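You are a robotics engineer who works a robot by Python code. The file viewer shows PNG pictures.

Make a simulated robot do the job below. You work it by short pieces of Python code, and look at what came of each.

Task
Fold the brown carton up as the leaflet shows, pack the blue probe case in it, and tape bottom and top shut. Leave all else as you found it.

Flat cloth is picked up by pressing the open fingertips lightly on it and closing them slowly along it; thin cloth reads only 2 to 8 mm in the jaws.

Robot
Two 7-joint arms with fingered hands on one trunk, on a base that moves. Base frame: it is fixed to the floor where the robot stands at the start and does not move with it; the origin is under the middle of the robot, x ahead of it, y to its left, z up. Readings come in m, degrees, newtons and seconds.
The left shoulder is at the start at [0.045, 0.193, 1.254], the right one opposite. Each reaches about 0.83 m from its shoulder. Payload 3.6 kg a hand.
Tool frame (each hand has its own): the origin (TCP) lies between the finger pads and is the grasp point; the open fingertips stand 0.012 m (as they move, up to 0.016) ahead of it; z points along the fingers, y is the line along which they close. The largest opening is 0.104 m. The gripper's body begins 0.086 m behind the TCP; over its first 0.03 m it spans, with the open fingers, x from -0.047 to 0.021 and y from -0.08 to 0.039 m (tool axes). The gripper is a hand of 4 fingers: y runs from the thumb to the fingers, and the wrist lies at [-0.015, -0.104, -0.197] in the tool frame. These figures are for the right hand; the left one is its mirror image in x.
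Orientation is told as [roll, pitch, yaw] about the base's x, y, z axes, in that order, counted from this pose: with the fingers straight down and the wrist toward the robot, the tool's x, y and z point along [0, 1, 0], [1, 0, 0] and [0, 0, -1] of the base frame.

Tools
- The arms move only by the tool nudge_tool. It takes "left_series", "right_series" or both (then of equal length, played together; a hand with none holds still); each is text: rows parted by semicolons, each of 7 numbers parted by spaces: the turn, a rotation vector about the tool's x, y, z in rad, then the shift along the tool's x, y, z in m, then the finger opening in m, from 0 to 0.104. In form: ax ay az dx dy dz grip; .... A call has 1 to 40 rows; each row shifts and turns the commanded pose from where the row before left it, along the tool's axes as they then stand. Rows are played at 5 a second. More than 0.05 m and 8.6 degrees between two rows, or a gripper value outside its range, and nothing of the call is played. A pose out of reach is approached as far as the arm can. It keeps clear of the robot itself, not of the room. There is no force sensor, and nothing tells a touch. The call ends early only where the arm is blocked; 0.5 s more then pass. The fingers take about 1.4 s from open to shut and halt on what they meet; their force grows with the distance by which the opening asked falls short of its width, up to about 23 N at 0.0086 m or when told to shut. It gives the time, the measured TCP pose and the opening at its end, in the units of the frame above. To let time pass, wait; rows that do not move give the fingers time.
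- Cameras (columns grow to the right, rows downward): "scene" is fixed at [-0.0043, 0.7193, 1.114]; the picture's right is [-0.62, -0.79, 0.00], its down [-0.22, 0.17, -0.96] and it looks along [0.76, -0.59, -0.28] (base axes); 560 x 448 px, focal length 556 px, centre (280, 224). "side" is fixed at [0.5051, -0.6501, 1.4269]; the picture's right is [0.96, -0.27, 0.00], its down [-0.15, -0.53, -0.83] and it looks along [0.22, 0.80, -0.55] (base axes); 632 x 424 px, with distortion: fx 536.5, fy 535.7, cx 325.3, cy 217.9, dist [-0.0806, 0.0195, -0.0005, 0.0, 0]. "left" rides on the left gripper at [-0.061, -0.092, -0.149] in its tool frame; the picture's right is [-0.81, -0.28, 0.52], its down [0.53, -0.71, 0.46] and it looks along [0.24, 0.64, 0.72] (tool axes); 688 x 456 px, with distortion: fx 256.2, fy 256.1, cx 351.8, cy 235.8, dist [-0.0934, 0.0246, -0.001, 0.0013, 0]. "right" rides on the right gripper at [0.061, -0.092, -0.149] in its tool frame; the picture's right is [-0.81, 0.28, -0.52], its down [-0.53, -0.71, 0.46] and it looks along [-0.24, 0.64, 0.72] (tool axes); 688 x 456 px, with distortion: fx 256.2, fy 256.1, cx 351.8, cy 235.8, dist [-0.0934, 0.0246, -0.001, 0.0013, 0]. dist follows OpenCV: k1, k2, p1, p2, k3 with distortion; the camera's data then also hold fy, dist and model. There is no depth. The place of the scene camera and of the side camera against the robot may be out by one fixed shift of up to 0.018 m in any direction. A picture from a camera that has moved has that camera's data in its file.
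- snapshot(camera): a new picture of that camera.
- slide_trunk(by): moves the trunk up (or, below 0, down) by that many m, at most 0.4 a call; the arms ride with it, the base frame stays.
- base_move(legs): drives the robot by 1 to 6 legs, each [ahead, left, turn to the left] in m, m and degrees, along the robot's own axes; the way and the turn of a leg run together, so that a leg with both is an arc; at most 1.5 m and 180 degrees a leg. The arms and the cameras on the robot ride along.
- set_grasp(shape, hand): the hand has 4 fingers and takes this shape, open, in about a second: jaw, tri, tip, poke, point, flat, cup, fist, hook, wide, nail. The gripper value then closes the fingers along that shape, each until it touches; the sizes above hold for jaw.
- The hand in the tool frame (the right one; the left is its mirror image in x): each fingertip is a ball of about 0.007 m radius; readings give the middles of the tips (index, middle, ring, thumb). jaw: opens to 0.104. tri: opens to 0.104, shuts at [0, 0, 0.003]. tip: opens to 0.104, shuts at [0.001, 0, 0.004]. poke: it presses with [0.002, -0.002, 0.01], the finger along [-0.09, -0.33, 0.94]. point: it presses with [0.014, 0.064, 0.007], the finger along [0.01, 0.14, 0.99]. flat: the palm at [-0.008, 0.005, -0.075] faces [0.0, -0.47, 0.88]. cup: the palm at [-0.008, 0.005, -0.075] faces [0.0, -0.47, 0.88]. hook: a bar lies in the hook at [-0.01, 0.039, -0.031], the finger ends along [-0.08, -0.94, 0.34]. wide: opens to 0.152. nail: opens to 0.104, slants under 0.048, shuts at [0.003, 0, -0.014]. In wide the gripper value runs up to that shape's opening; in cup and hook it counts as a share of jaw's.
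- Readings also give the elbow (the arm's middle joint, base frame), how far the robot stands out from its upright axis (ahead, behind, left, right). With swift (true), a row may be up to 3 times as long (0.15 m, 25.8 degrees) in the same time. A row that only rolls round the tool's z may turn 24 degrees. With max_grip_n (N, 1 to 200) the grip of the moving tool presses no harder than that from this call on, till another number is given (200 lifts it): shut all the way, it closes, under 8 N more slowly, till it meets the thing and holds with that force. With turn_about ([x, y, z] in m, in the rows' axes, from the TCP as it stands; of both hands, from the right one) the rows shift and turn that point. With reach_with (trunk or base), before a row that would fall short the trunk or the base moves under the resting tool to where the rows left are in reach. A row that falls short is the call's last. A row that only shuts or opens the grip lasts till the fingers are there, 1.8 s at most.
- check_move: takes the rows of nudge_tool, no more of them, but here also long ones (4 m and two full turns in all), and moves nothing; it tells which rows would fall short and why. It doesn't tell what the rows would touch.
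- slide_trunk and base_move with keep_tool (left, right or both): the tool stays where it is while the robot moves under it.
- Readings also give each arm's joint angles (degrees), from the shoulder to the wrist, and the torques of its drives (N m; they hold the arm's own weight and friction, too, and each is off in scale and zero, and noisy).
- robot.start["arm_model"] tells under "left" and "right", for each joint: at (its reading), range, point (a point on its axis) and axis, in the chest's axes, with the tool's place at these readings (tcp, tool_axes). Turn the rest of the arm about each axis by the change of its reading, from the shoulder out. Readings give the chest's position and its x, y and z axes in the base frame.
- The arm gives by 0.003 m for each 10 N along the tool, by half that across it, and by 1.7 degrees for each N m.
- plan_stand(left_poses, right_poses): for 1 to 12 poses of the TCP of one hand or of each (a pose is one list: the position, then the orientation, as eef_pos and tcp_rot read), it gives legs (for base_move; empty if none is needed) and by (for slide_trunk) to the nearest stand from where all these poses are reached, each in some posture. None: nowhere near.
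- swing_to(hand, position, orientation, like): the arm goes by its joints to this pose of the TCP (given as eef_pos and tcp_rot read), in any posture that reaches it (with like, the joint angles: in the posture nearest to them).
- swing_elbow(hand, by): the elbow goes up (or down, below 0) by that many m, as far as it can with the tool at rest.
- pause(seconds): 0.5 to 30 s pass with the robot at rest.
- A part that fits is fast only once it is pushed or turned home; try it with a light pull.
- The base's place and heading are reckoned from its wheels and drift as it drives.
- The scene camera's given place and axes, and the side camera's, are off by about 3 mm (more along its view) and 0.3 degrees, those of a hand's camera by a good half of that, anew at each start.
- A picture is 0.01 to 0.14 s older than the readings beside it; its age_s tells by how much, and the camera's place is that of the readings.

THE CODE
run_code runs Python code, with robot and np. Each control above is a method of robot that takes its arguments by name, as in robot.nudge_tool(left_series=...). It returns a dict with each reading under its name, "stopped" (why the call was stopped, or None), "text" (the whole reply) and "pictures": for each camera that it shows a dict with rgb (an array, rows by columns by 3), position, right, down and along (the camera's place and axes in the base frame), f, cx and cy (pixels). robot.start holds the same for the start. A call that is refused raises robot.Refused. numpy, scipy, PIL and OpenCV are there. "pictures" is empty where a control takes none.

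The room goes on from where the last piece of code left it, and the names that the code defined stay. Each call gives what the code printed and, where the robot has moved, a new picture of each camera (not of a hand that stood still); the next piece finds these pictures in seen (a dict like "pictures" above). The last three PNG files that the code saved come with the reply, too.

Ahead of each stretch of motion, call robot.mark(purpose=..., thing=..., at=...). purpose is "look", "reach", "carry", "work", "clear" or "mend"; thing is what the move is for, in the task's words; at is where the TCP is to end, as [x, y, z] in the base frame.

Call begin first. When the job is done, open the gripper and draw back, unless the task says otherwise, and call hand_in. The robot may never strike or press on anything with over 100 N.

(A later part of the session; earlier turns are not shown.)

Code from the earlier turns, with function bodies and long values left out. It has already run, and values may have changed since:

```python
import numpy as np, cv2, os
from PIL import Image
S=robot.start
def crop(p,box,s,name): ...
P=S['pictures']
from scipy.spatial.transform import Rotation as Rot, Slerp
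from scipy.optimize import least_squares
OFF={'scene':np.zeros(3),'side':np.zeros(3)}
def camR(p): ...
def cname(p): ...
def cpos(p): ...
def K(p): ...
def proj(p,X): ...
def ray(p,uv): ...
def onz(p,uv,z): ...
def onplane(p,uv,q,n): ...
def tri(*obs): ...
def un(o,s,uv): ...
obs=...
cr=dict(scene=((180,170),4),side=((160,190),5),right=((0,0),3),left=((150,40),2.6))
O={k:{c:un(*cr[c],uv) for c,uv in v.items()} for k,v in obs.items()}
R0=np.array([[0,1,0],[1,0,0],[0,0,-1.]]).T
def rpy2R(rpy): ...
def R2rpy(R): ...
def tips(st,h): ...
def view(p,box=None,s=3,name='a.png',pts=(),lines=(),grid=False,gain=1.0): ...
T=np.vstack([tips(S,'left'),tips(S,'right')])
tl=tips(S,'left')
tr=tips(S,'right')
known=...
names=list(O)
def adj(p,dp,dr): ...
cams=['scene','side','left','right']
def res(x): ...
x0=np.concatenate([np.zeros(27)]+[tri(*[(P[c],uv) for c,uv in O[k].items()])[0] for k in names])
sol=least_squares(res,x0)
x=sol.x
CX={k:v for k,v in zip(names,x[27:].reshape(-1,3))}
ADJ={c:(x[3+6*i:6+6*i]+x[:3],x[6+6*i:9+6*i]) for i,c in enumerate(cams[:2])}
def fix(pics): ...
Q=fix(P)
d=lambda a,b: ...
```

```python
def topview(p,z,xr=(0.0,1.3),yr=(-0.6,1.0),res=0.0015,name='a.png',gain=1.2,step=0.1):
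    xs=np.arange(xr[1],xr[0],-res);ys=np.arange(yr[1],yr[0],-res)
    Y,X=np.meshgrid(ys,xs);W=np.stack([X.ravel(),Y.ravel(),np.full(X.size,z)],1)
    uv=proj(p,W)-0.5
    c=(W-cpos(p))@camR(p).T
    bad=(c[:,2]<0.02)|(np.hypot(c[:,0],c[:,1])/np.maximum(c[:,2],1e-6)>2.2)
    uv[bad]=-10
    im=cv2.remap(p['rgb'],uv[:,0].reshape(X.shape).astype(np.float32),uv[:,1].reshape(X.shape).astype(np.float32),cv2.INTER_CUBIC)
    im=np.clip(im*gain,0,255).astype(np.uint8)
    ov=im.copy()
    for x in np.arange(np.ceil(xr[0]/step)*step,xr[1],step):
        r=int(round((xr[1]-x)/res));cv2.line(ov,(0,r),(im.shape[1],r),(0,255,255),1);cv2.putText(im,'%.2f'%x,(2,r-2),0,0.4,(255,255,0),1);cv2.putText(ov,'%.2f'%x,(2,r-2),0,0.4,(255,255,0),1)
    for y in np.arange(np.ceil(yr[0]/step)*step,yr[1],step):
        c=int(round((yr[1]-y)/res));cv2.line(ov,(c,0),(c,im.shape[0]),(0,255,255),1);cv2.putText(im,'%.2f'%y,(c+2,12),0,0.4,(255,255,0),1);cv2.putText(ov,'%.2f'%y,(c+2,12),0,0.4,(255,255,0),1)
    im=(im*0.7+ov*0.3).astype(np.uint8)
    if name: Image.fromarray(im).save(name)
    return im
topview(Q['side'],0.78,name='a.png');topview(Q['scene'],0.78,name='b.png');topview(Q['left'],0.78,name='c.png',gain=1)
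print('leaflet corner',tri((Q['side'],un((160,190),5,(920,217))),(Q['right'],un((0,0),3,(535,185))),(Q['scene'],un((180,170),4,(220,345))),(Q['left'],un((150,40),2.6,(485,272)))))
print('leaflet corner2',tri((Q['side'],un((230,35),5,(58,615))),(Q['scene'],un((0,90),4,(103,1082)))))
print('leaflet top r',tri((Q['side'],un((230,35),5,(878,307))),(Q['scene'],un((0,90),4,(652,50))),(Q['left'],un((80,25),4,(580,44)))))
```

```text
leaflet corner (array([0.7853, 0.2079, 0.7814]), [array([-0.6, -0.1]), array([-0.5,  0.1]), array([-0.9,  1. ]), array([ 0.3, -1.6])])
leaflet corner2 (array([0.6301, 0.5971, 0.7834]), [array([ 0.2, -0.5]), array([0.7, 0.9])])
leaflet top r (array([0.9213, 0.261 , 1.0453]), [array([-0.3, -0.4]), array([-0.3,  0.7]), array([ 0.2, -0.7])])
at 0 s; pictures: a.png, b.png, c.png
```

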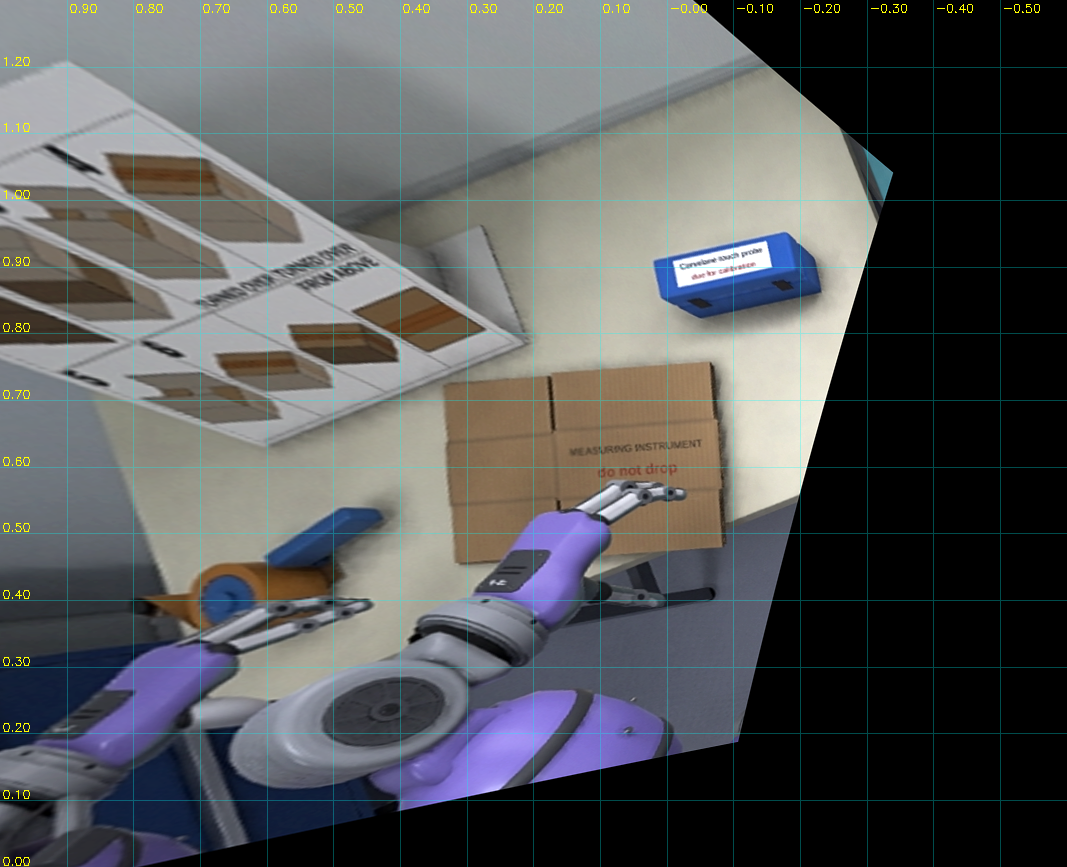

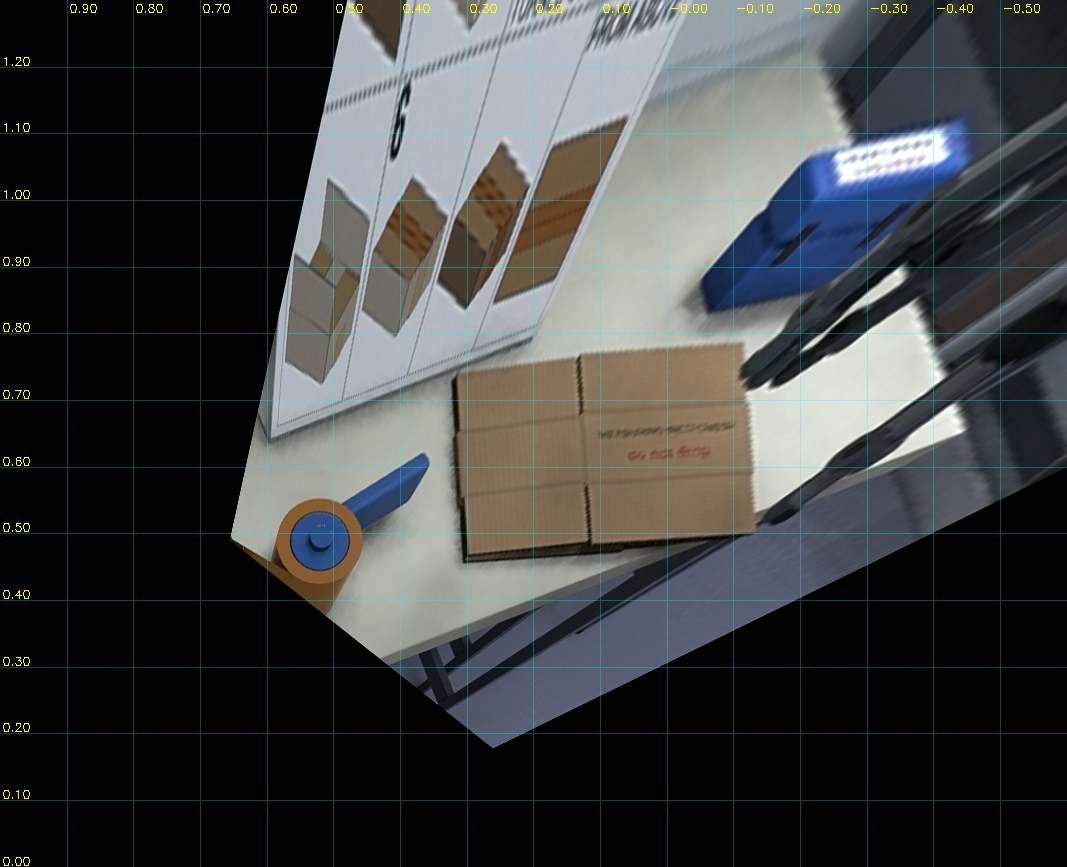

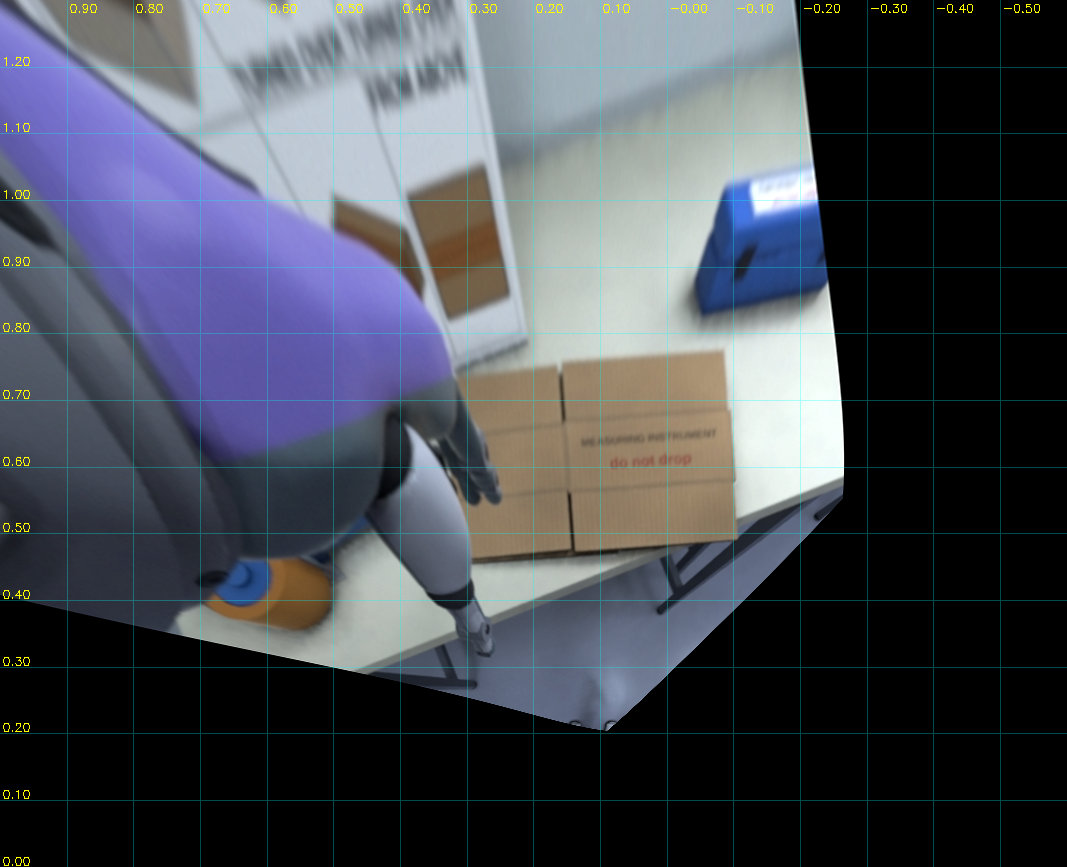

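```python
ZT=0.78
print('shoes',onz(Q['left'],(590,447),0.08),onz(Q['left'],(672,425),0.08))
print('hub',tri((Q['scene'],un((0,290),5,(703,510))),(Q['side'],un((110,120),8,(318,298)))))
print('handle end',tri((Q['scene'],un((0,290),5,(1052,120))),(Q['side'],un((110,120),8,(778,520)))))
print('roller', onz(Q['side'],un((110,120),8,(300,150)),0.838),onz(Q['scene'],(2,446),0.838))
# table edge
for uv in [(342,448),(440,300),(494,208)]: print('edge',onz(Q['scene'],uv,ZT))
for uv in [(270,423),(231,371)]: print('edge',onz(Q['side'],uv,ZT))
crop(P['side'],(395,270,530,400),7,'a.png')
crop(P['left'],(540,400,688,456),6,'b.png')
crop(P['left'],(150,290,290,440),7,'c.png')
AM=S['arm_model']
def fk(h,q):
    m=AM[h];R=np.eye(3);t=np.zeros(3);pts=[]
    for i in range(7):
        a=np.array(m['axis'][i]);a=a/np.linalg.norm(a);p=np.array(m['point'][i])
        pts.append(R@p+t)
        Ri=Rot.from_rotvec(a*np.radians(q[i]-m['at'][i])).as_matrix()
        t=R@(p-Ri@p)+t;R=R@Ri
    return R@np.array(m['tcp'])+t,R@np.array(m['tool_axes']).T,np.array(pts)
print(fk('right',S['right_joint angles']))
print(robot.plan_stand(left_poses=[[0.59,0.36,0.80,-30,0,-70]],right_poses=[[0.62,-0.12,0.80,30,0,70],[0.6,0.07,0.95,30,0,70]]))
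```

```text
shoes [0.0994 0.0949 0.08  ] [ 0.1004 -0.0828  0.08  ]
hub (array([0.4079, 0.5534, 0.8378]), [array([0.5, 0.5]), array([ 0.1, -0.2])])
handle end (array([0.5306, 0.4088, 0.8237]), [array([0.5, 0.6]), array([ 0.2, -0.4])])
roller [0.4018 0.6595 0.838 ] [0.4064 0.6653 0.838 ]
edge [0.2994 0.4144 0.78  ]
edge [0.4448 0.0747 0.78  ]
edge [ 0.6944 -0.4715  0.78  ]
edge [ 0.5565 -0.1964  0.78  ]
edge [ 0.5162 -0.0908  0.78  ]
(array([ 0.5394, -0.1528, -0.148 ]), array([[-0.0003,  0.945 ,  0.327 ],
       [ 1.    ,  0.    ,  0.0008],
       [ 0.0007,  0.327 , -0.945 ]]), array([[ 0.02  , -0.1246,  0.    ],
       [ 0.02  , -0.1926,  0.    ],
       [ 0.0753, -0.2213, -0.0698],
       [ 0.2279, -0.28  , -0.2176],
       [ 0.2932, -0.2468, -0.1547],
       [ 0.3762, -0.168 ,  0.0042],
       [ 0.4218, -0.1679, -0.0264]]))
{'stopped': None, 'text': 'legs: [[0.225, 0.075, 0.0]]\nby: -0.1', 'legs': [[0.225, 0.075, 0.0]], 'by': -0.1, 'pictures': {}}
at 0 s; pictures: scene, side, a.png, b.png, c.png
```

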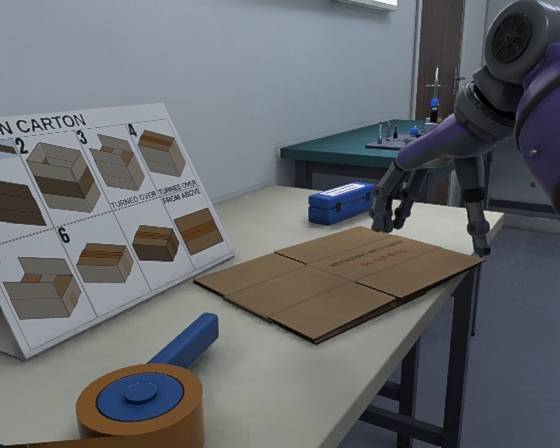

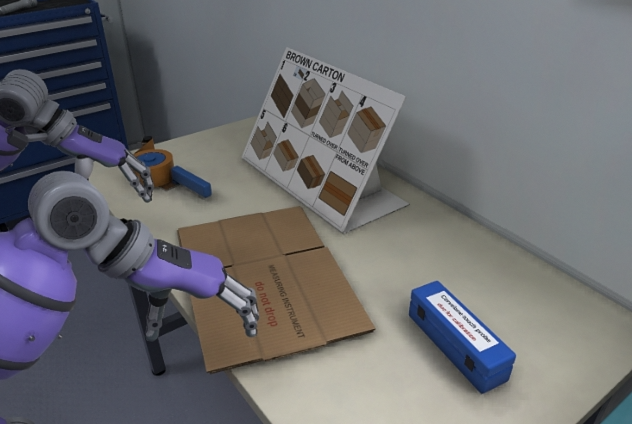

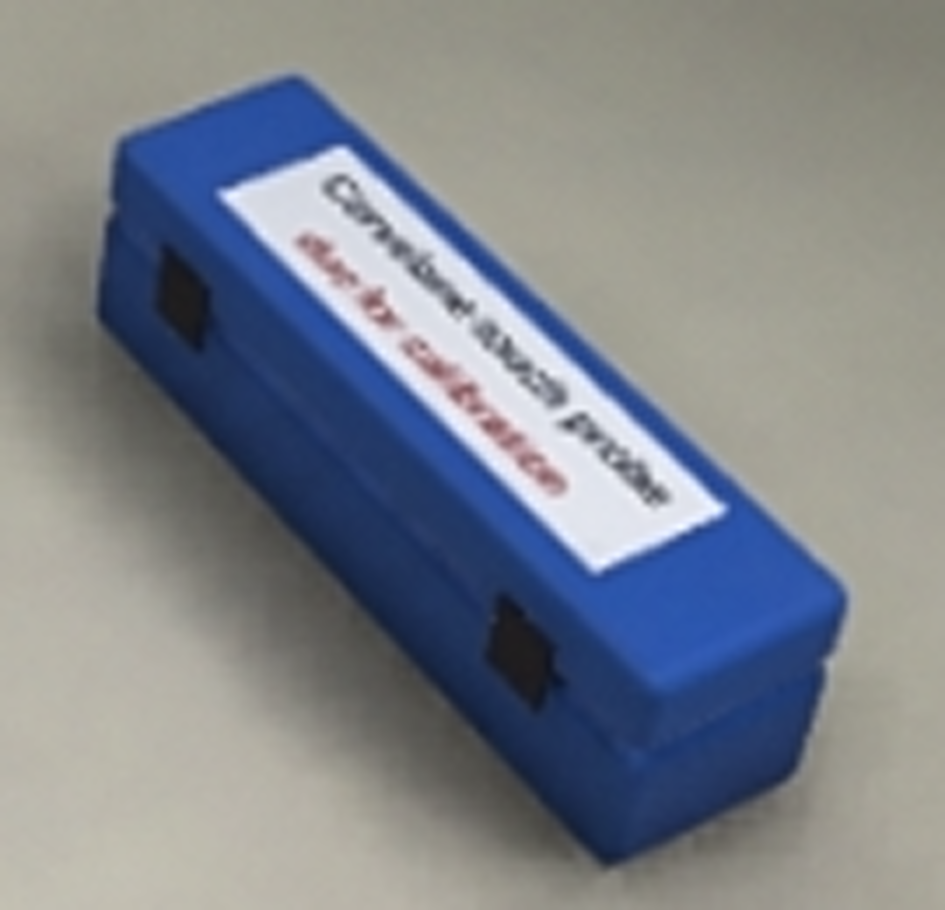

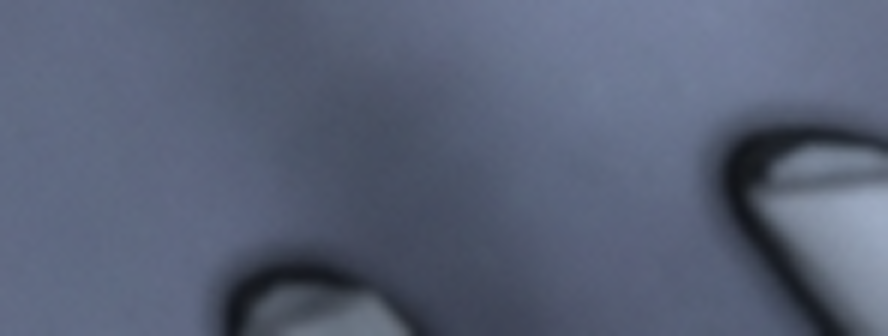

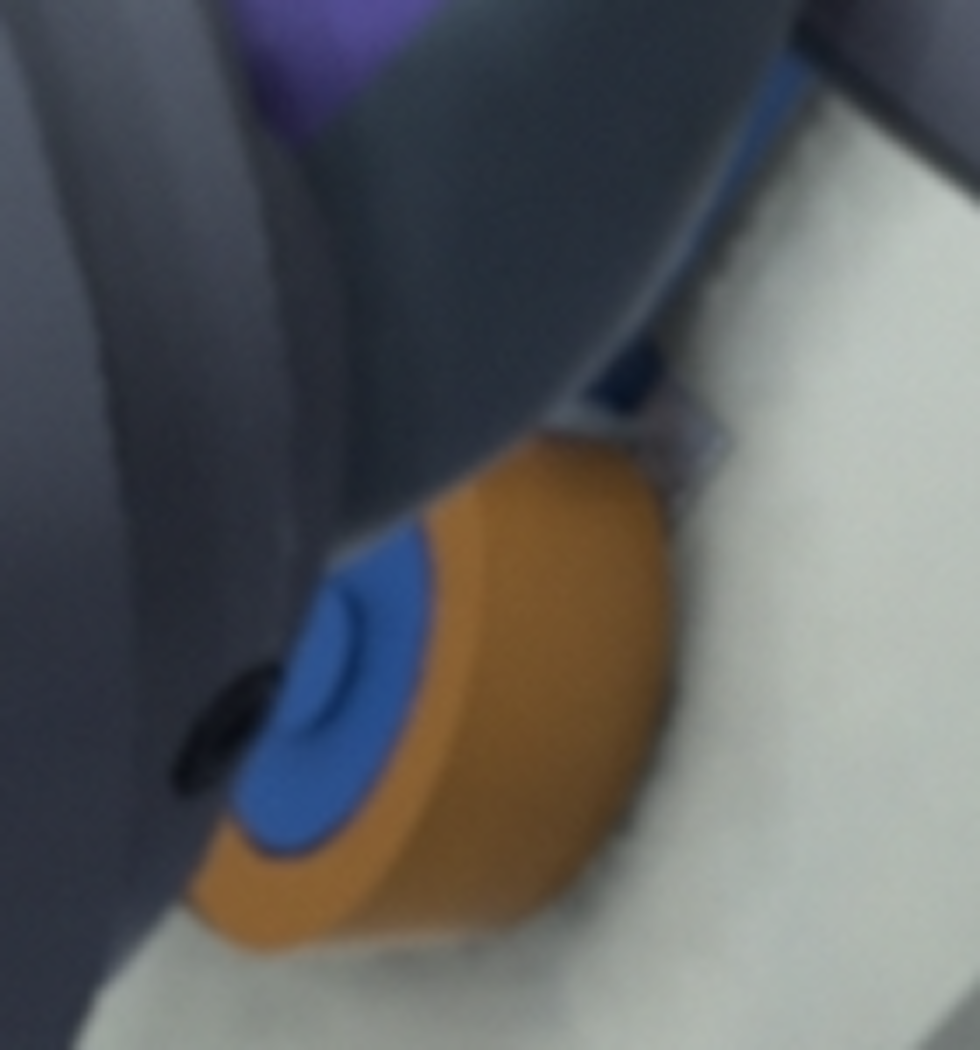

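```python
ST=dict(S)
CMD={}
def meas(h,st=None):
    st=st or ST; return np.array(st[h+'_eef_pos'],float),rpy2R(st[h+'_tcp_rot'])
def sync(h,g=None):
    p,R=meas(h);CMD[h]=(p,R,CMD[h][2] if g is None else g)
sync('left',0.104);sync('right',0.104)
def upd(r,show=True):
    global ST
    ST={**ST,**{k:v for k,v in r.items()}}
    if r.get('stopped'): print('STOPPED:',r['stopped'])
    if show: rep()
    return r
def rep():
    print('t',ST['t'])
    for h in('left','right'):
        p,R=meas(h);c=CMD[h]
        print(h,p,np.round(ST[h+'_tcp_rot'],1),'err mm',np.round((p-c[0])*1000,1),'deg',np.round(np.degrees(Rot.from_matrix(R@c[1].T).as_rotvec()),1),'gap',ST[h+'_finger_gap'],'q',ST[h+'_joint angles'])
def rot(ax,deg):
    ax={'x':[1,0,0],'y':[0,1,0],'z':[0,0,1]}.get(ax,ax) if isinstance(ax,str) else ax
    ax=np.array(ax,float);return Rot.from_rotvec(ax/np.linalg.norm(ax)*np.radians(deg)).as_matrix()
def ang(Ra,Rb): return np.degrees(Rot.from_matrix(Ra.T@Rb).magnitude())
def slerp(Ra,Rb,t): return Ra@Rot.from_rotvec(Rot.from_matrix(Ra.T@Rb).as_rotvec()*t).as_matrix()
def rows_of(h,poses,start=None):
    p,R,g=start or CMD[h];out=[]
    for q,Rq,gq in poses:
        a=Rot.from_matrix(R.T@Rq).as_rotvec();d=R.T@(np.array(q)-p)
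        out.append(' '.join('%.6f'%v for v in (*a,*d))+' %.4f'%gq);p,R=np.array(q),Rq
    return out
def poly(ways,pt=np.zeros(3)):
    """piecewise path through (p,R,g); point pt of the tool moves straight"""
    def f(s):
        n=len(ways)-1;i=min(int(s*n),n-1);t=s*n-i
        (p0,Ra,g0),(p1,Rb,g1)=ways[i],ways[i+1]
        R=slerp(Ra,Rb,t);x=(p0+Ra@pt)*(1-t)+(p1+Rb@pt)*t
        return x-R@pt,R,g0+(g1-g0)*t
    return f
def smooth(f,w=0.06):
    def g(s):
        ww=min(w,s,1-s)
        if ww<1e-6: return f(s)
        L=[f(s+ww*k) for k in np.linspace(-1,1,7)]
        return np.mean([l[0] for l in L],0),Rot.from_matrix([l[1] for l in L]).mean().as_matrix(),float(np.mean([l[2] for l in L]))
    return g
def sample(F,v=0.035,w=7.0,ease=True,nmin=1):
    N=240;ss=np.linspace(0,1,N+1);D={h:[f(s) for s in ss] for h,f in F.items()}
    c=np.zeros(N)+1e-9
    for h,L in D.items():
        for i in range(N):
            c[i]=max(c[i],np.linalg.norm(L[i+1][0]-L[i][0])/v,ang(L[i][1],L[i+1][1])/w,abs(L[i+1][2]-L[i][2])/0.02)
    C=np.concatenate([[0],np.cumsum(c)]);n=max(nmin,int(np.ceil(C[-1]+(1.0 if ease and C[-1]>1 else 0))))
    wt=np.ones(n)
    if ease and n>=3: wt[0]=wt[-1]=0.5
    tt=np.cumsum(wt)/wt.sum()*C[-1]
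    s2=np.interp(tt,C,ss);s2[-1]=1
    return {h:[f(s) for s in s2] for h,f in F.items()}
def check(Pz):
    n=len(next(iter(Pz.values())));k=int(np.ceil(n/40));idx=sorted(set(list(range(k-1,n,k))+[n-1]))[-40:]
    r=robot.check_move(**{h+'_series':'; '.join(rows_of(h,[L[i] for i in idx])) for h,L in Pz.items()})
    print(n,'rows; check:',r['text']);return r
def play(Pz,show=True,**kw):
    n=len(next(iter(Pz.values())));k=int(np.ceil(n/40));m=int(np.ceil(n/k))
    for i in range(0,n,m):
        r=robot.nudge_tool(**{h+'_series':'; '.join(rows_of(h,L[i:i+m])) for h,L in Pz.items()},**kw)
        for h,L in Pz.items(): CMD[h]=L[i:i+m][-1]
        upd(r,False)
        if r.get('stopped'): print(r['text'][:600]);break
    if show: rep()
    return r
def W(h,p=None,R=None,g=None,pt=None):
    c=CMD[h];R=c[1] if R is None else R
    p=c[0] if p is None else np.array(p,float)-(R@pt if pt is not None else 0)
    return (p,R,c[2] if g is None else g)
def path(h,ways,pt=np.zeros(3),sm=True):
    f=poly([CMD[h]]+list(ways),pt)
    return smooth(f,0.35/len(ways)) if sm and len(ways)>1 else f
def snap(*names):
    names=names or('scene','side','left','right')
    return fix({n:robot.snapshot(camera=n)['pictures'][n] for n in names})
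def chest(st=None):
    st=st or ST; return np.array(st['chest position']),np.array(st['chest axes']).T
def ik(h,p,R,q0,ch=None,wq=0.02):
    c,C=ch or chest();pl=C.T@(p-c);Rl=C.T@R
    rg=np.array(AM[h]['range']);q0=np.clip(q0,rg[:,0]+1,rg[:,1]-1)
    def f(q):
        a,b,_=fk(h,q)
        return np.concatenate([(a-pl)*1000,Rot.from_matrix(Rl.T@b).as_rotvec()*300,(q-q0)*wq])
    s=least_squares(f,q0,bounds=(rg[:,0],rg[:,1]));e=f(s.x)
    pts=fk(h,s.x)[2]@C.T+c
    return s.x,np.linalg.norm(e[:6]),pts
def iktrack(h,L,ch=None,q0=None,every=3):
    q=np.array(ST[h+'_joint angles'] if q0 is None else q0,float)
    for i,(p,R,g) in enumerate(L):
        q,e,pts=ik(h,p,R,q,ch)
        if i%every==0 or i==len(L)-1 or e>2: print(h,i,np.round(q),'err %.1f'%e,'elbow',np.round(pts[3],2),'wrist',np.round(pts[5],2))
    return q
robot.mark(purpose='reach',thing='brown carton',at=[0.59,0.33,0.79])
r=upd(robot.base_move(legs=[[0.17,0.03,10]]),False)
print(r['text'])
sync('left');sync('right')
r=upd(robot.set_grasp(shape='flat',hand='left'),False)
r=upd(robot.set_grasp(shape='flat',hand='right'),False)
print(r['text'])
```

```text
t: 1.9
left_eef_pos: [0.4817, 0.3197, 0.9274]
left_tcp_rot: [0.0, 0.0, 10.1]
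left_finger_gap: 0.1037
left_shape: jaw
left_fingertips: [[-0.0059, 0.0575, 0.0027], [0.0113, 0.0587, 0.0048], [0.0285, 0.06, 0.0002], [0.0002, -0.0586, 0.0015]]
left_joint angles: [10.3, 21.7, -0.2, 142.2, 14.9, -94.1, 17.2]
left_joint torques: [4.38, 3.78, 2.92, 4.76, -0.11, 0.66, 0.09]
left_elbow: [0.1434, 0.3529, 0.9625]
right_eef_pos: [0.671, -0.022, 0.9437]
right_tcp_rot: [0.0, 0.0, 10.1]
right_finger_gap: 0.1038
right_shape: jaw
right_fingertips: [[0.0059, 0.0582, 0.0026], [-0.0113, 0.0588, 0.0036], [-0.0285, 0.059, 0.0003], [0.0001, -0.0593, 0.0016]]
right_joint angles: [38.4, 17.9, -17.8, 118.6, 10.8, -95.8, 23.9]
right_joint torques: [10.77, 1.62, 0.85, 6.27, -0.32, 0.69, 0.05]
right_elbow: [0.3816, -0.2022, 0.9803]
trunk travel left (down, up): [-0.479, 0.057]
robot x, y, heading: [0.1637, 0.043, 10.1]
stands out: [0.564, 0.26, 0.373, 0.346]
chest position: [0.1902, 0.0483, 1.2601]
chest axes: [[0.9305, 0.1653, -0.3269], [-0.1749, 0.9846, -0.0001], [0.3218, 0.0572, 0.9451]]
t: 3.7
left_eef_pos: [0.4815, 0.3197, 0.9276]
left_tcp_rot: [0.0, 0.0, 10.1]
left_finger_gap: 0.0
left_shape: flat
left_fingertips: [[-0.0109, 0.0925, -0.0209], [0.0108, 0.1056, -0.0187], [0.0332, 0.0984, -0.0242], [-0.0393, 0.0556, -0.0471]]
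left_joint angles: [10.3, 21.7, -0.2, 142.1, 14.9, -94.1, 17.2]
left_joint torques: [4.48, 3.52, 2.97, 4.92, -0.14, 0.77, 0.13]
left_elbow: [0.1434, 0.3529, 0.9625]
right_eef_pos: [0.6709, -0.022, 0.944]
right_tcp_rot: [0.0, 0.0, 10.1]
right_finger_gap: 0.0
right_shape: flat
right_fingertips: [[0.0122, 0.0962, -0.0242], [-0.0108, 0.1017, -0.0165], [-0.0322, 0.0946, -0.0205], [0.0475, 0.0523, -0.0433]]
right_joint angles: [38.4, 17.9, -17.8, 118.5, 10.8, -95.8, 23.9]
right_joint torques: [11.06, 1.3, 1.59, 6.61, -0.47, 0.9, 0.05]
right_elbow: [0.3816, -0.2022, 0.9803]
trunk travel left (down, up): [-0.479, 0.057]
robot x, y, heading: [0.1641, 0.0431, 10.1]
stands out: [0.6, 0.26, 0.373, 0.346]
chest position: [0.19, 0.0482, 1.2602]
chest axes: [[0.9306, 0.1655, -0.3264], [-0.175, 0.9846, 0.0], [0.3213, 0.0571, 0.9452]]
at 4 s; pictures: scene, right, left, side
```

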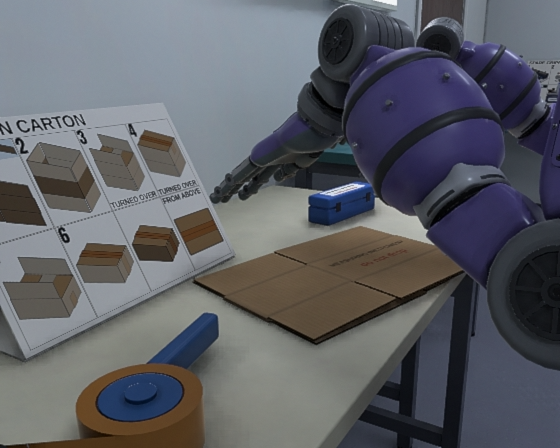

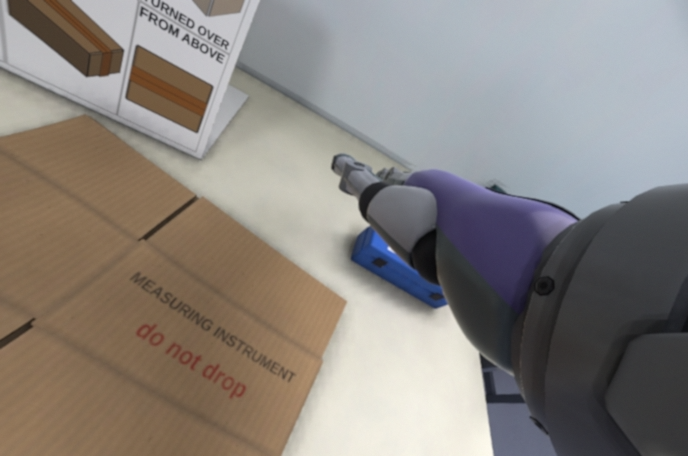

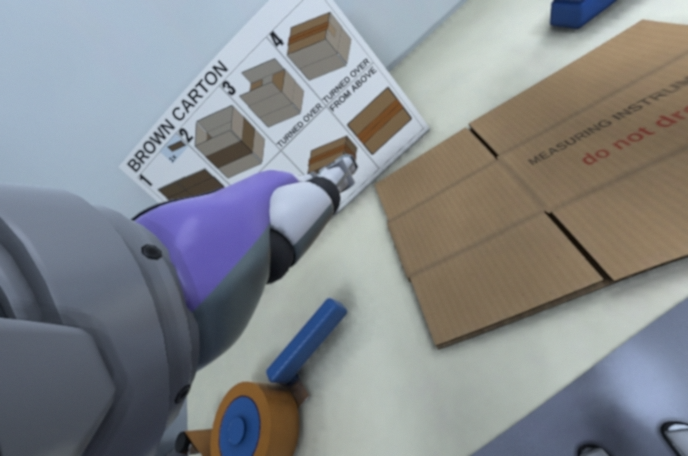

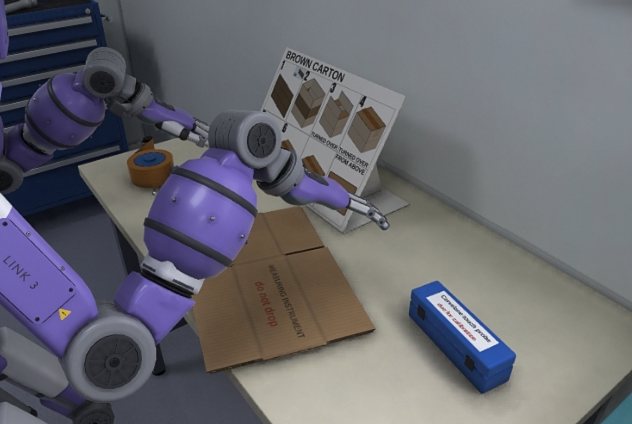

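```python
Z=fix(seen)
out=[CX[k] for k in('A','B','C','D','A')]
pts=list(CX.values())
view(Z['left'],(340,0,688,360),3,'a.png',pts=pts)
view(Z['right'],(0,90,380,456),3,'b.png',pts=pts)
view(Z['left'],(160,285,360,456),6,'c.png',gain=1.4)
Z1=Z
```

```text
at 4 s; pictures: a.png, b.png, c.png
```

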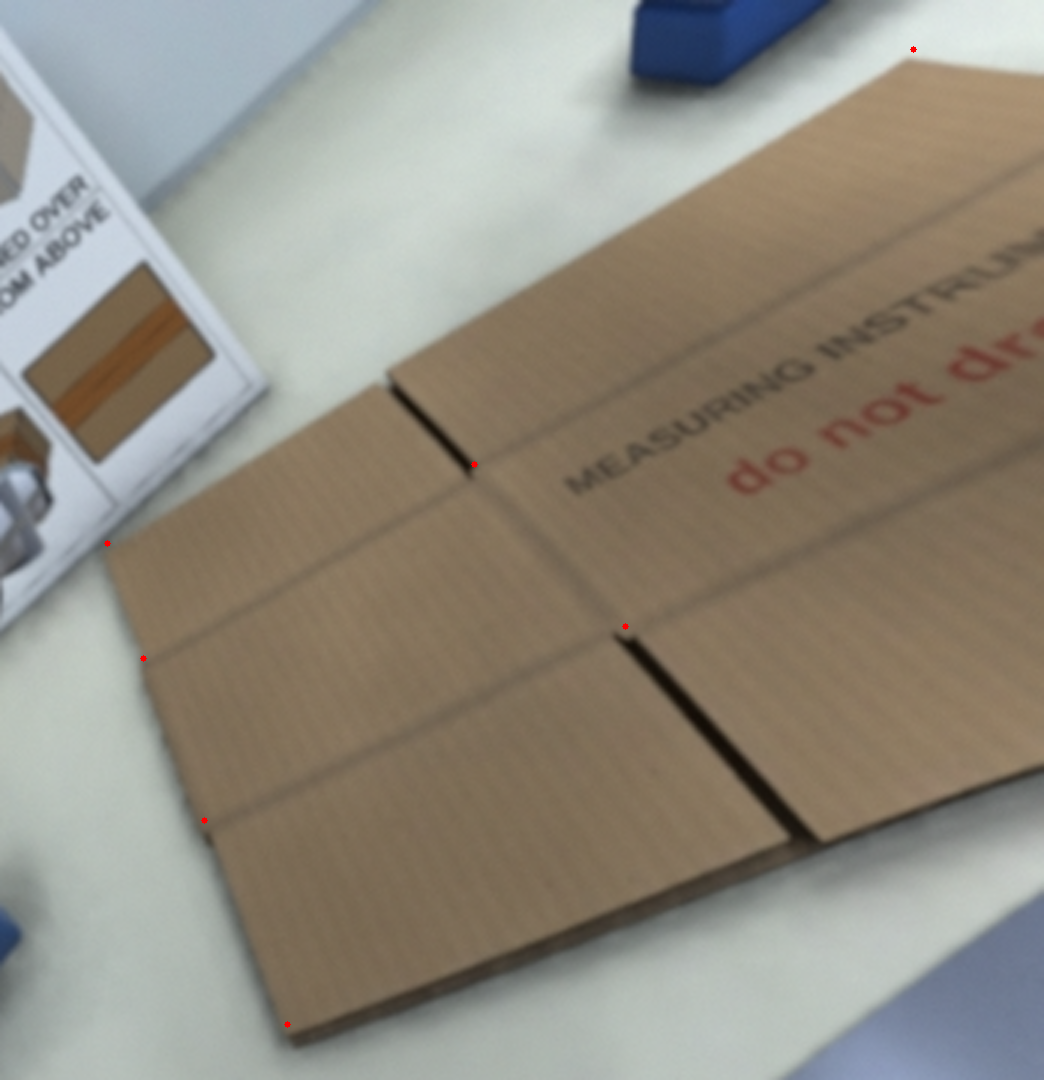

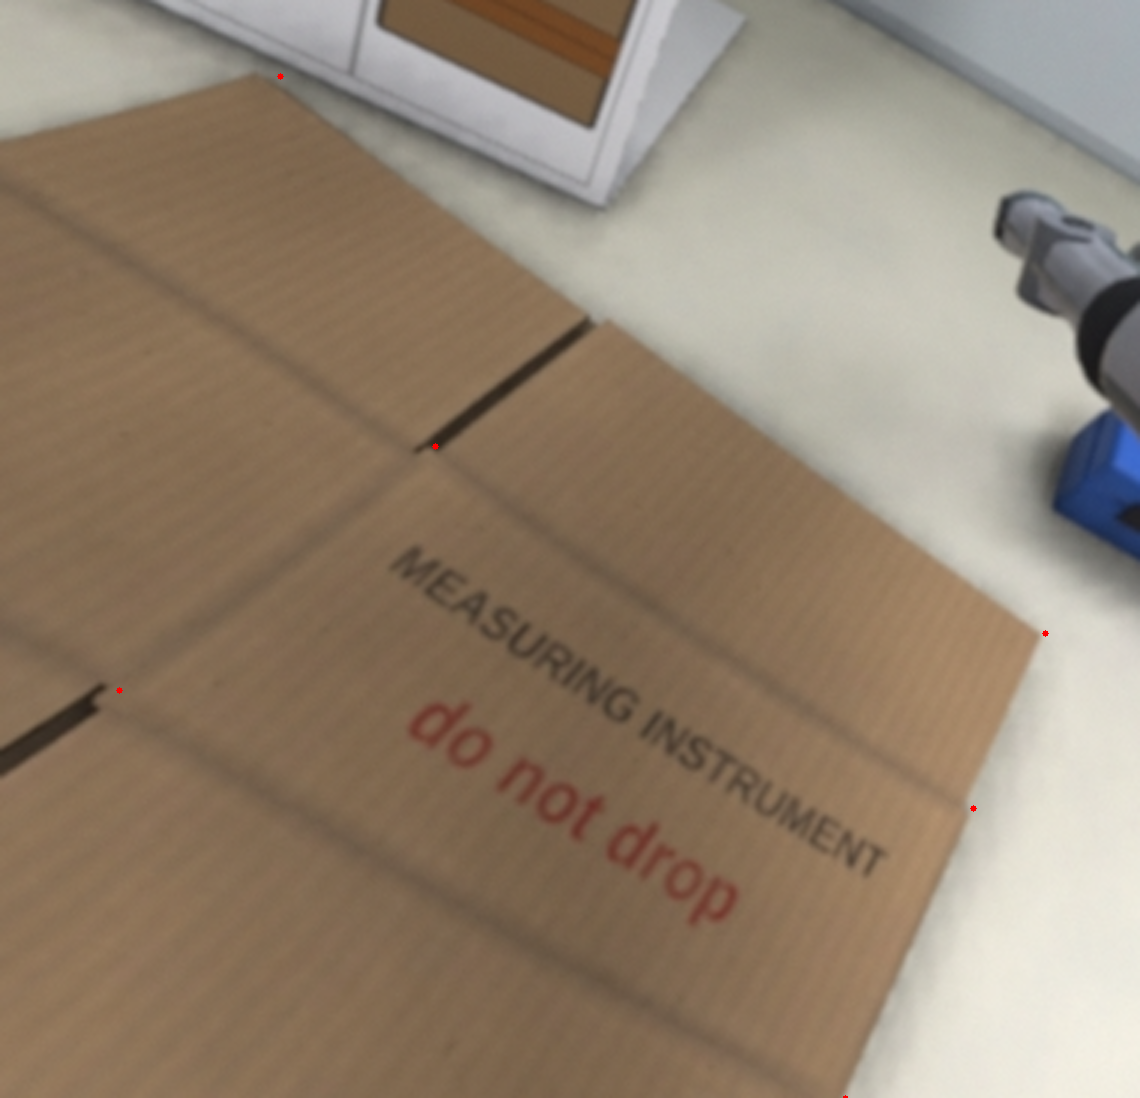

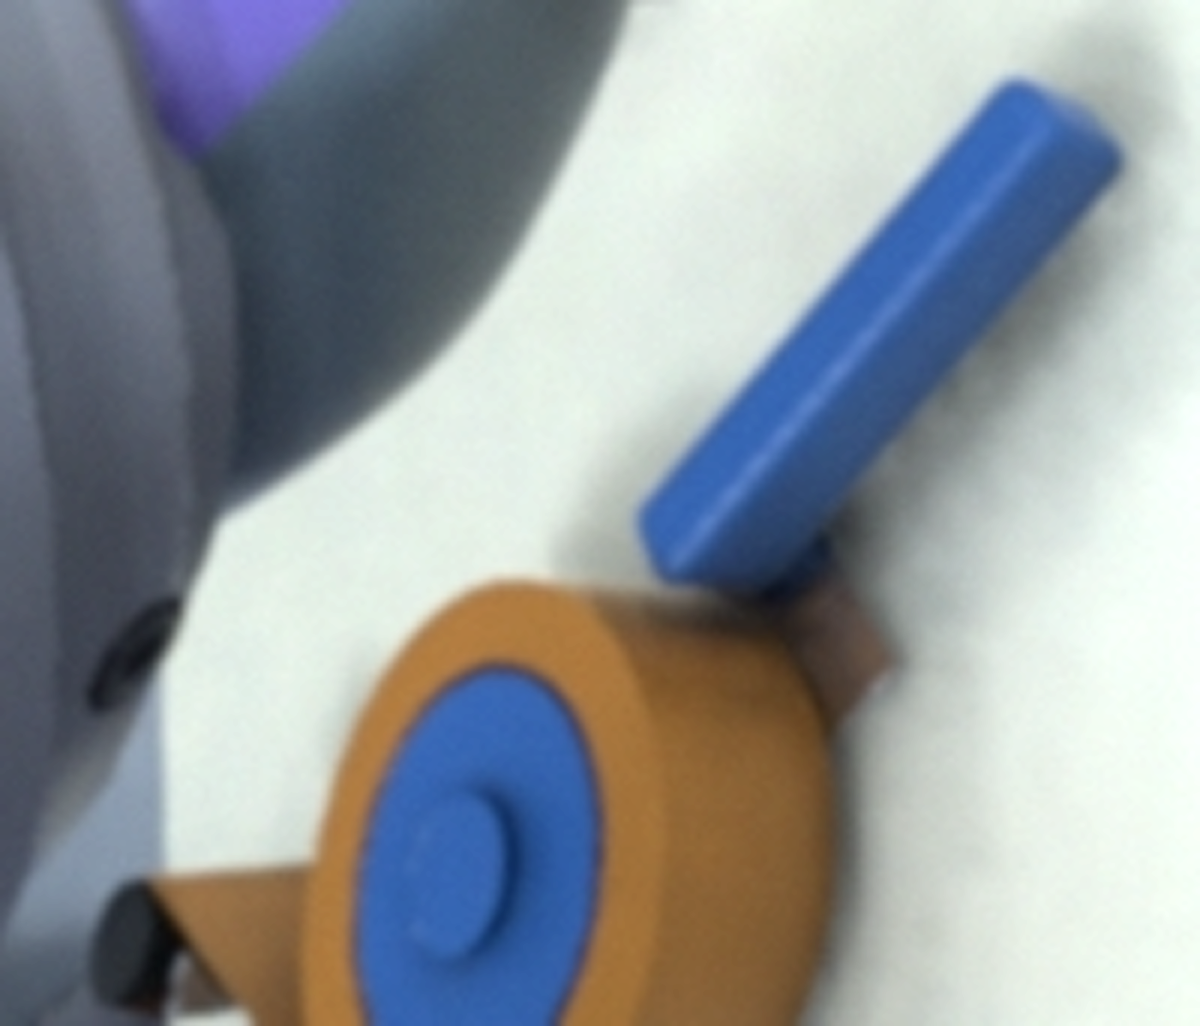

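```python
RAW1=dict(seen)
O1={'left':{k:un((340,0),3,uv) for k,uv in dict(A=(104,550),B=(290,1036),D=(912,59),sfi=(473,478),sni=(620,635),lf=(141,672),ln=(204,834),LC=(270,390)).items()},
    'right':{k:un((0,90),3,uv) for k,uv in dict(A=(254,72),D=(1043,632),sfi=(418,455),sni=(103,694),rf=(971,811),LC=(603,209)).items()}}
O['LC']=dict(side=un((160,190),5,(920,217)),right=un((0,0),3,(535,185)),scene=un((180,170),4,(220,345)),left=un((150,40),2.6,(485,272)))
names=list(O)
def handadj(p,d):
    M=camR(p).T
    return adj(p,M@d[:3],M@d[3:])
def xf(p,o):  # move a camera by the planar offset o (about the robot's place)
    c=np.array([0.164,0.043,0]);M=rot('z',np.degrees(o[2]));q=dict(p)
    q['position']=M@(np.array(p['position'])-c)+c+[o[0],o[1],0]
    for k in('right','down','along'): q[k]=M@np.array(p[k])
    return q
t1=tips(ST,'right')
def res(x):
    sh=x[:3];o=x[27:30];r=[sh/0.012,o/[0.01,0.01,0.02]];C={};C1={}
    for i,c in enumerate(cams):
        d=x[3+6*i:9+6*i];fx=c in('scene','side')
        if fx: C[c]=adj(P[c],d[:3]+sh,d[3:])
        else: C[c]=handadj(P[c],d);C1[c]=handadj(RAW1[c],d)
        r+=[d[:3]/(0.002 if fx else 0.0012),d[3:]/np.radians(0.2 if fx else 0.12)]
    X=dict(zip(names,x[30:].reshape(-1,3)))
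    for k in names:
        for c,uv in O[k].items(): r.append((proj(C[c],X[k])-uv)/0.6)
    for c in O1:
        for k,uv in O1[c].items(): r.append((proj(xf(C1[c],-o),X[k])-uv)/0.6)
    for c,uv,Xk in known: r.append((proj(C[c],Xk)-uv)/1.2)
    return np.concatenate(r)
x0=np.concatenate([np.zeros(30)]+[tri(*[(Q[c],uv) for c,uv in O[k].items()])[0] for k in names])
sol=least_squares(res,x0);x=sol.x
print(sol.cost,x[:3],x[3:27].reshape(4,6),x[27:30])
ADJ={c:(x[3+6*i:6+6*i]+x[:3],x[6+6*i:9+6*i]) for i,c in enumerate(cams[:2])}
HADJ={c:x[3+6*i:9+6*i] for i,c in list(enumerate(cams))[2:]}
ODO=x[27:30].copy()
def fix(pics):
    return {k:(xf(adj(p,*ADJ[k]),ODO) if k in ADJ else handadj(p,HADJ[k])) for k,p in pics.items()}
def now(X): c=np.array([0.164,0.043,0]);return rot('z',np.degrees(ODO[2]))@(X-c)+c+[ODO[0],ODO[1],0]
CX={k:now(v) for k,v in zip(names,x[30:].reshape(-1,3))}
for k,v in CX.items():print(k,v)
Z=fix(seen);Z1=Z
Q={k:xf(adj(p,*ADJ[k]) if k in ADJ else handadj(p,HADJ[k]),ODO) for k,p in P.items()}
T=np.vstack([tips(ST,'left'),tips(ST,'right')])
view(Z['scene'],(190,150,330,230),8,'a.png',pts=T,gain=1.5)
view(Z['side'],(330,180,410,245),10,'b.png',pts=T,gain=1.3)
view(Z['left'],(340,0,688,360),3,'c.png',pts=list(CX.values()))
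```

```text
48.70269276146734 [ 0.0044  0.001  -0.0043] [[-0.0007 -0.0003  0.0016  0.0023 -0.0018 -0.0003]
 [ 0.0008  0.0003 -0.0017 -0.0029 -0.0005  0.0011]
 [ 0.0005 -0.0007 -0.0014  0.0011  0.0008 -0.0016]
 [ 0.0003  0.0004  0.0002  0.0005 -0.      0.0012]] [-0.0028 -0.0029  0.0081]
A [0.7173 0.3254 0.7877]
B [0.4527 0.3054 0.7863]
C [ 0.4794 -0.0962  0.7946]
D [ 0.749  -0.0753  0.795 ]
sfi [0.6448 0.1546 0.794 ]
sni [0.5475 0.147  0.7932]
lf [0.6321 0.3237 0.7848]
ln [0.5379 0.3154 0.7867]
rf [ 0.6662 -0.0846  0.7936]
rn [ 0.5653 -0.0935  0.7926]
LC [0.7807 0.2083 0.7824]
at 4 s; pictures: a.png, b.png, c.png
```

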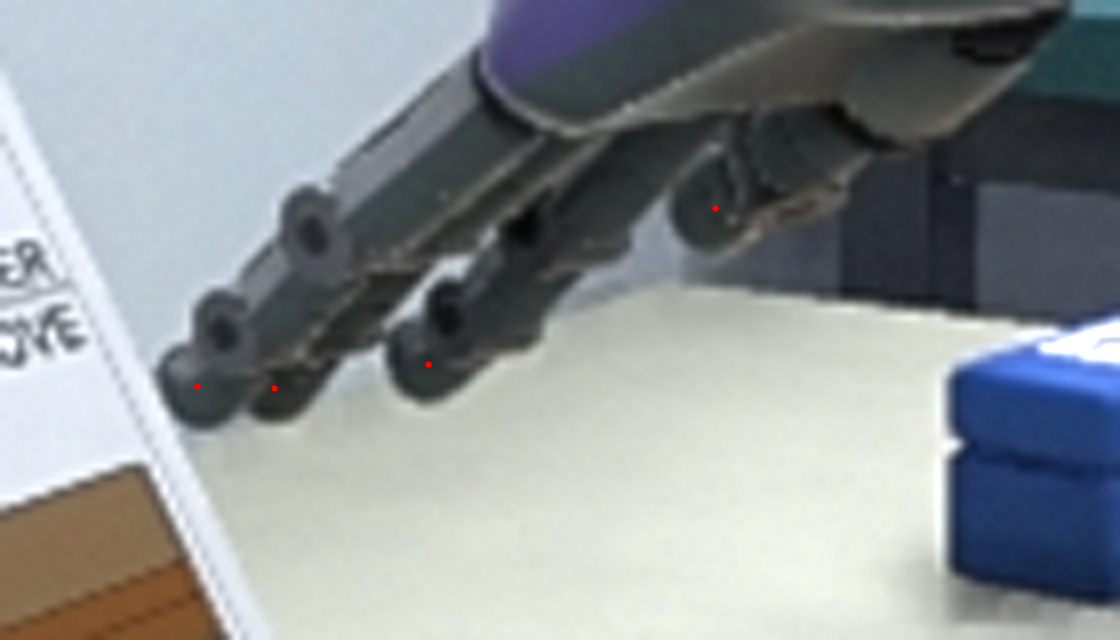

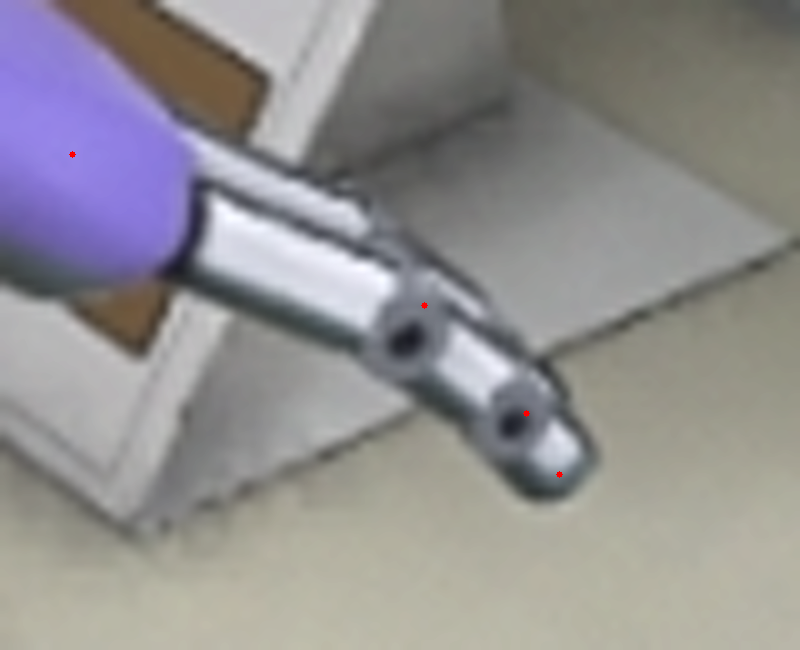

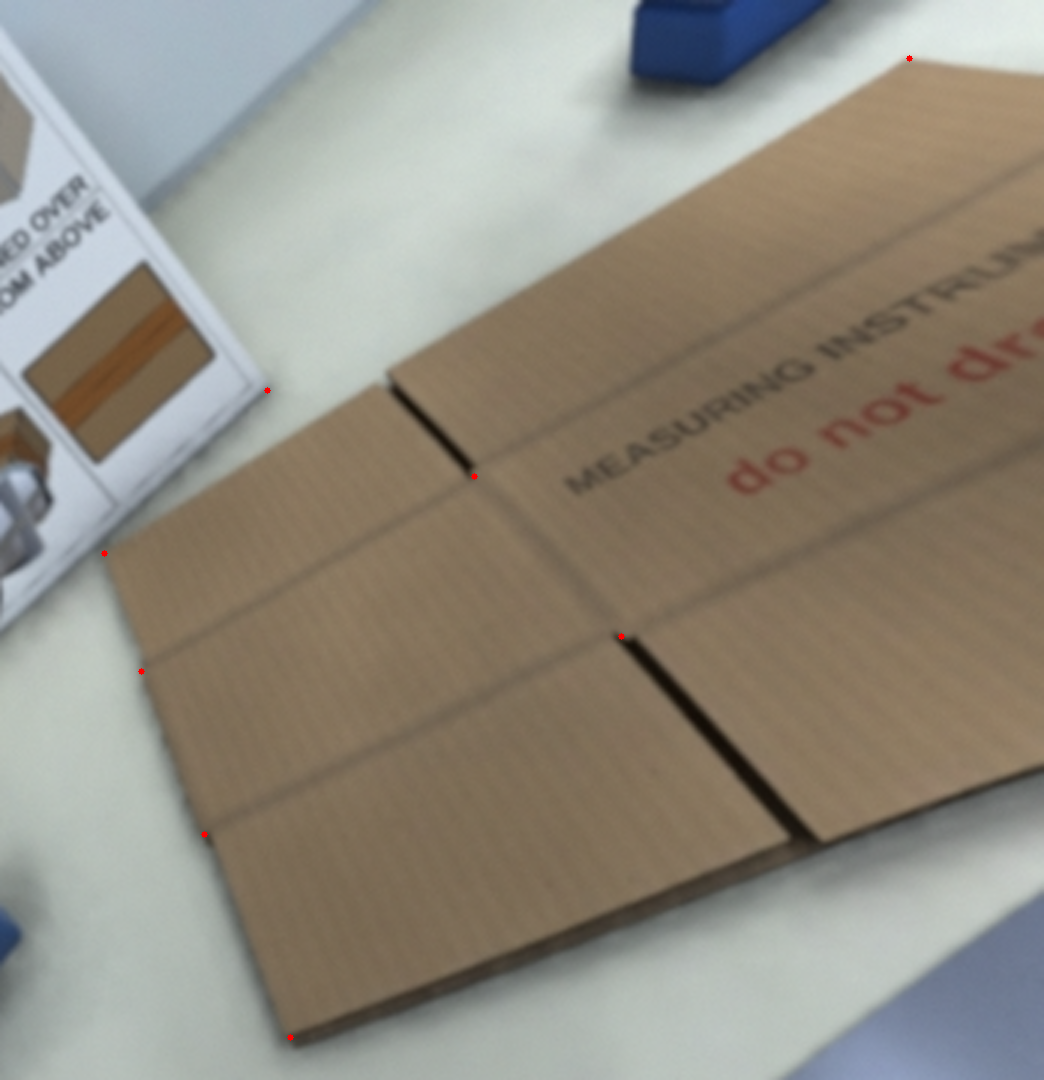

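```python
ya=4.3;U=rot('z',ya)@[1,0,0];V=rot('z',ya)@[0,1,0];EZ=np.array([0,0,1.])
FL=(CX['lf']+CX['ln'])/2;FR=(CX['rf']+CX['rn'])/2
def HR(yaw,pitch=0,roll=0): return rpy2R([roll,pitch,yaw])
def ft(h,i=1): return np.array(ST[h+'_fingertips'][i])
RL=HR(ya-68,10);RR=HR(ya+68,10)
pL=np.array([*(FL+V*0.020)[:2],0.793]);pR=np.array([*(FR-V*0.020)[:2],0.793])
F={'left':path('left',[W('left',pL+[0,0.01,0.05],HR(ya-55,8),pt=ft('left')),W('left',pL,RL,pt=ft('left'))],ft('left')),
   'right':path('right',[W('right',pR+[0.01,-0.01,0.05],HR(ya+55,8),pt=ft('right')),W('right',pR,RR,pt=ft('right'))],ft('right'))}
Pz=sample(F);check(Pz)
for h in Pz: iktrack(h,Pz[h]); print((np.array(ST[h+'_fingertips'])@Pz[h][-1][1].T+Pz[h][-1][0]))
```

```text
12 rows; check: every row is in reach
left fingertips at the last pose, as now bent (base frame): [[0.558, 0.34, 0.797], [0.583, 0.338, 0.793], [0.6, 0.354, 0.799], [0.518, 0.355, 0.829]]
right fingertips at the last pose, as now bent (base frame): [[0.593, -0.105, 0.802], [0.617, -0.108, 0.793], [0.634, -0.121, 0.799], [0.548, -0.133, 0.83]]
left 0 [  9.  24.   2. 141.  19. -92.  14.] err 0.0 elbow [0.13 0.36 0.97] wrist [0.38 0.33 1.12]
left 3 [  8.  33.   8. 129.  41. -82.  -7.] err 0.0 elbow [0.12 0.41 0.99] wrist [0.39 0.4  1.1 ]
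left 6 [ 13.  40.   6. 114.  58. -79. -32.] err 0.0 elbow [0.14 0.44 1.01] wrist [0.43 0.45 1.07]
left 9 [ 25.  41.  -3.  94.  66. -82. -59.] err 0.0 elbow [0.19 0.45 1.02] wrist [0.48 0.49 1.04]
left 11 [ 33.  39. -10.  82.  65. -83. -72.] err 0.0 elbow [0.23 0.44 1.02] wrist [0.51 0.5  1.01]
[[0.5585 0.3411 0.7974]
 [0.5835 0.3395 0.793 ]
 [0.6009 0.3549 0.7997]
 [0.519  0.357  0.8297]]
right 0 [ 36.  20. -16. 120.  14. -94.  21.] err 0.0 elbow [ 0.37 -0.22  0.98] wrist [ 0.57 -0.07  1.14]
right 3 [ 24.  32.  -7. 123.  33. -85.   5.] err 0.0 elbow [ 0.32 -0.29  0.99] wrist [ 0.55 -0.15  1.11]
right 6 [ 13.  41.   1. 119.  51. -76. -17.] err 0.0 elbow [ 0.28 -0.34  1.02] wrist [ 0.54 -0.22  1.08]
right 9 [  9.  46.   3. 109.  65. -73. -43.] err 0.0 elbow [ 0.27 -0.36  1.04] wrist [ 0.55 -0.27  1.04]
right 11 [ 14.  45.  -4. 100.  66. -74. -56.] err 0.0 elbow [ 0.29 -0.35  1.03] wrist [ 0.57 -0.27  1.01]
[[ 0.5941 -0.1059  0.8015]
 [ 0.6172 -0.109   0.793 ]
 [ 0.6357 -0.1215  0.7982]
 [ 0.5483 -0.1332  0.828 ]]
at 4 s; pictures: scene, side
```

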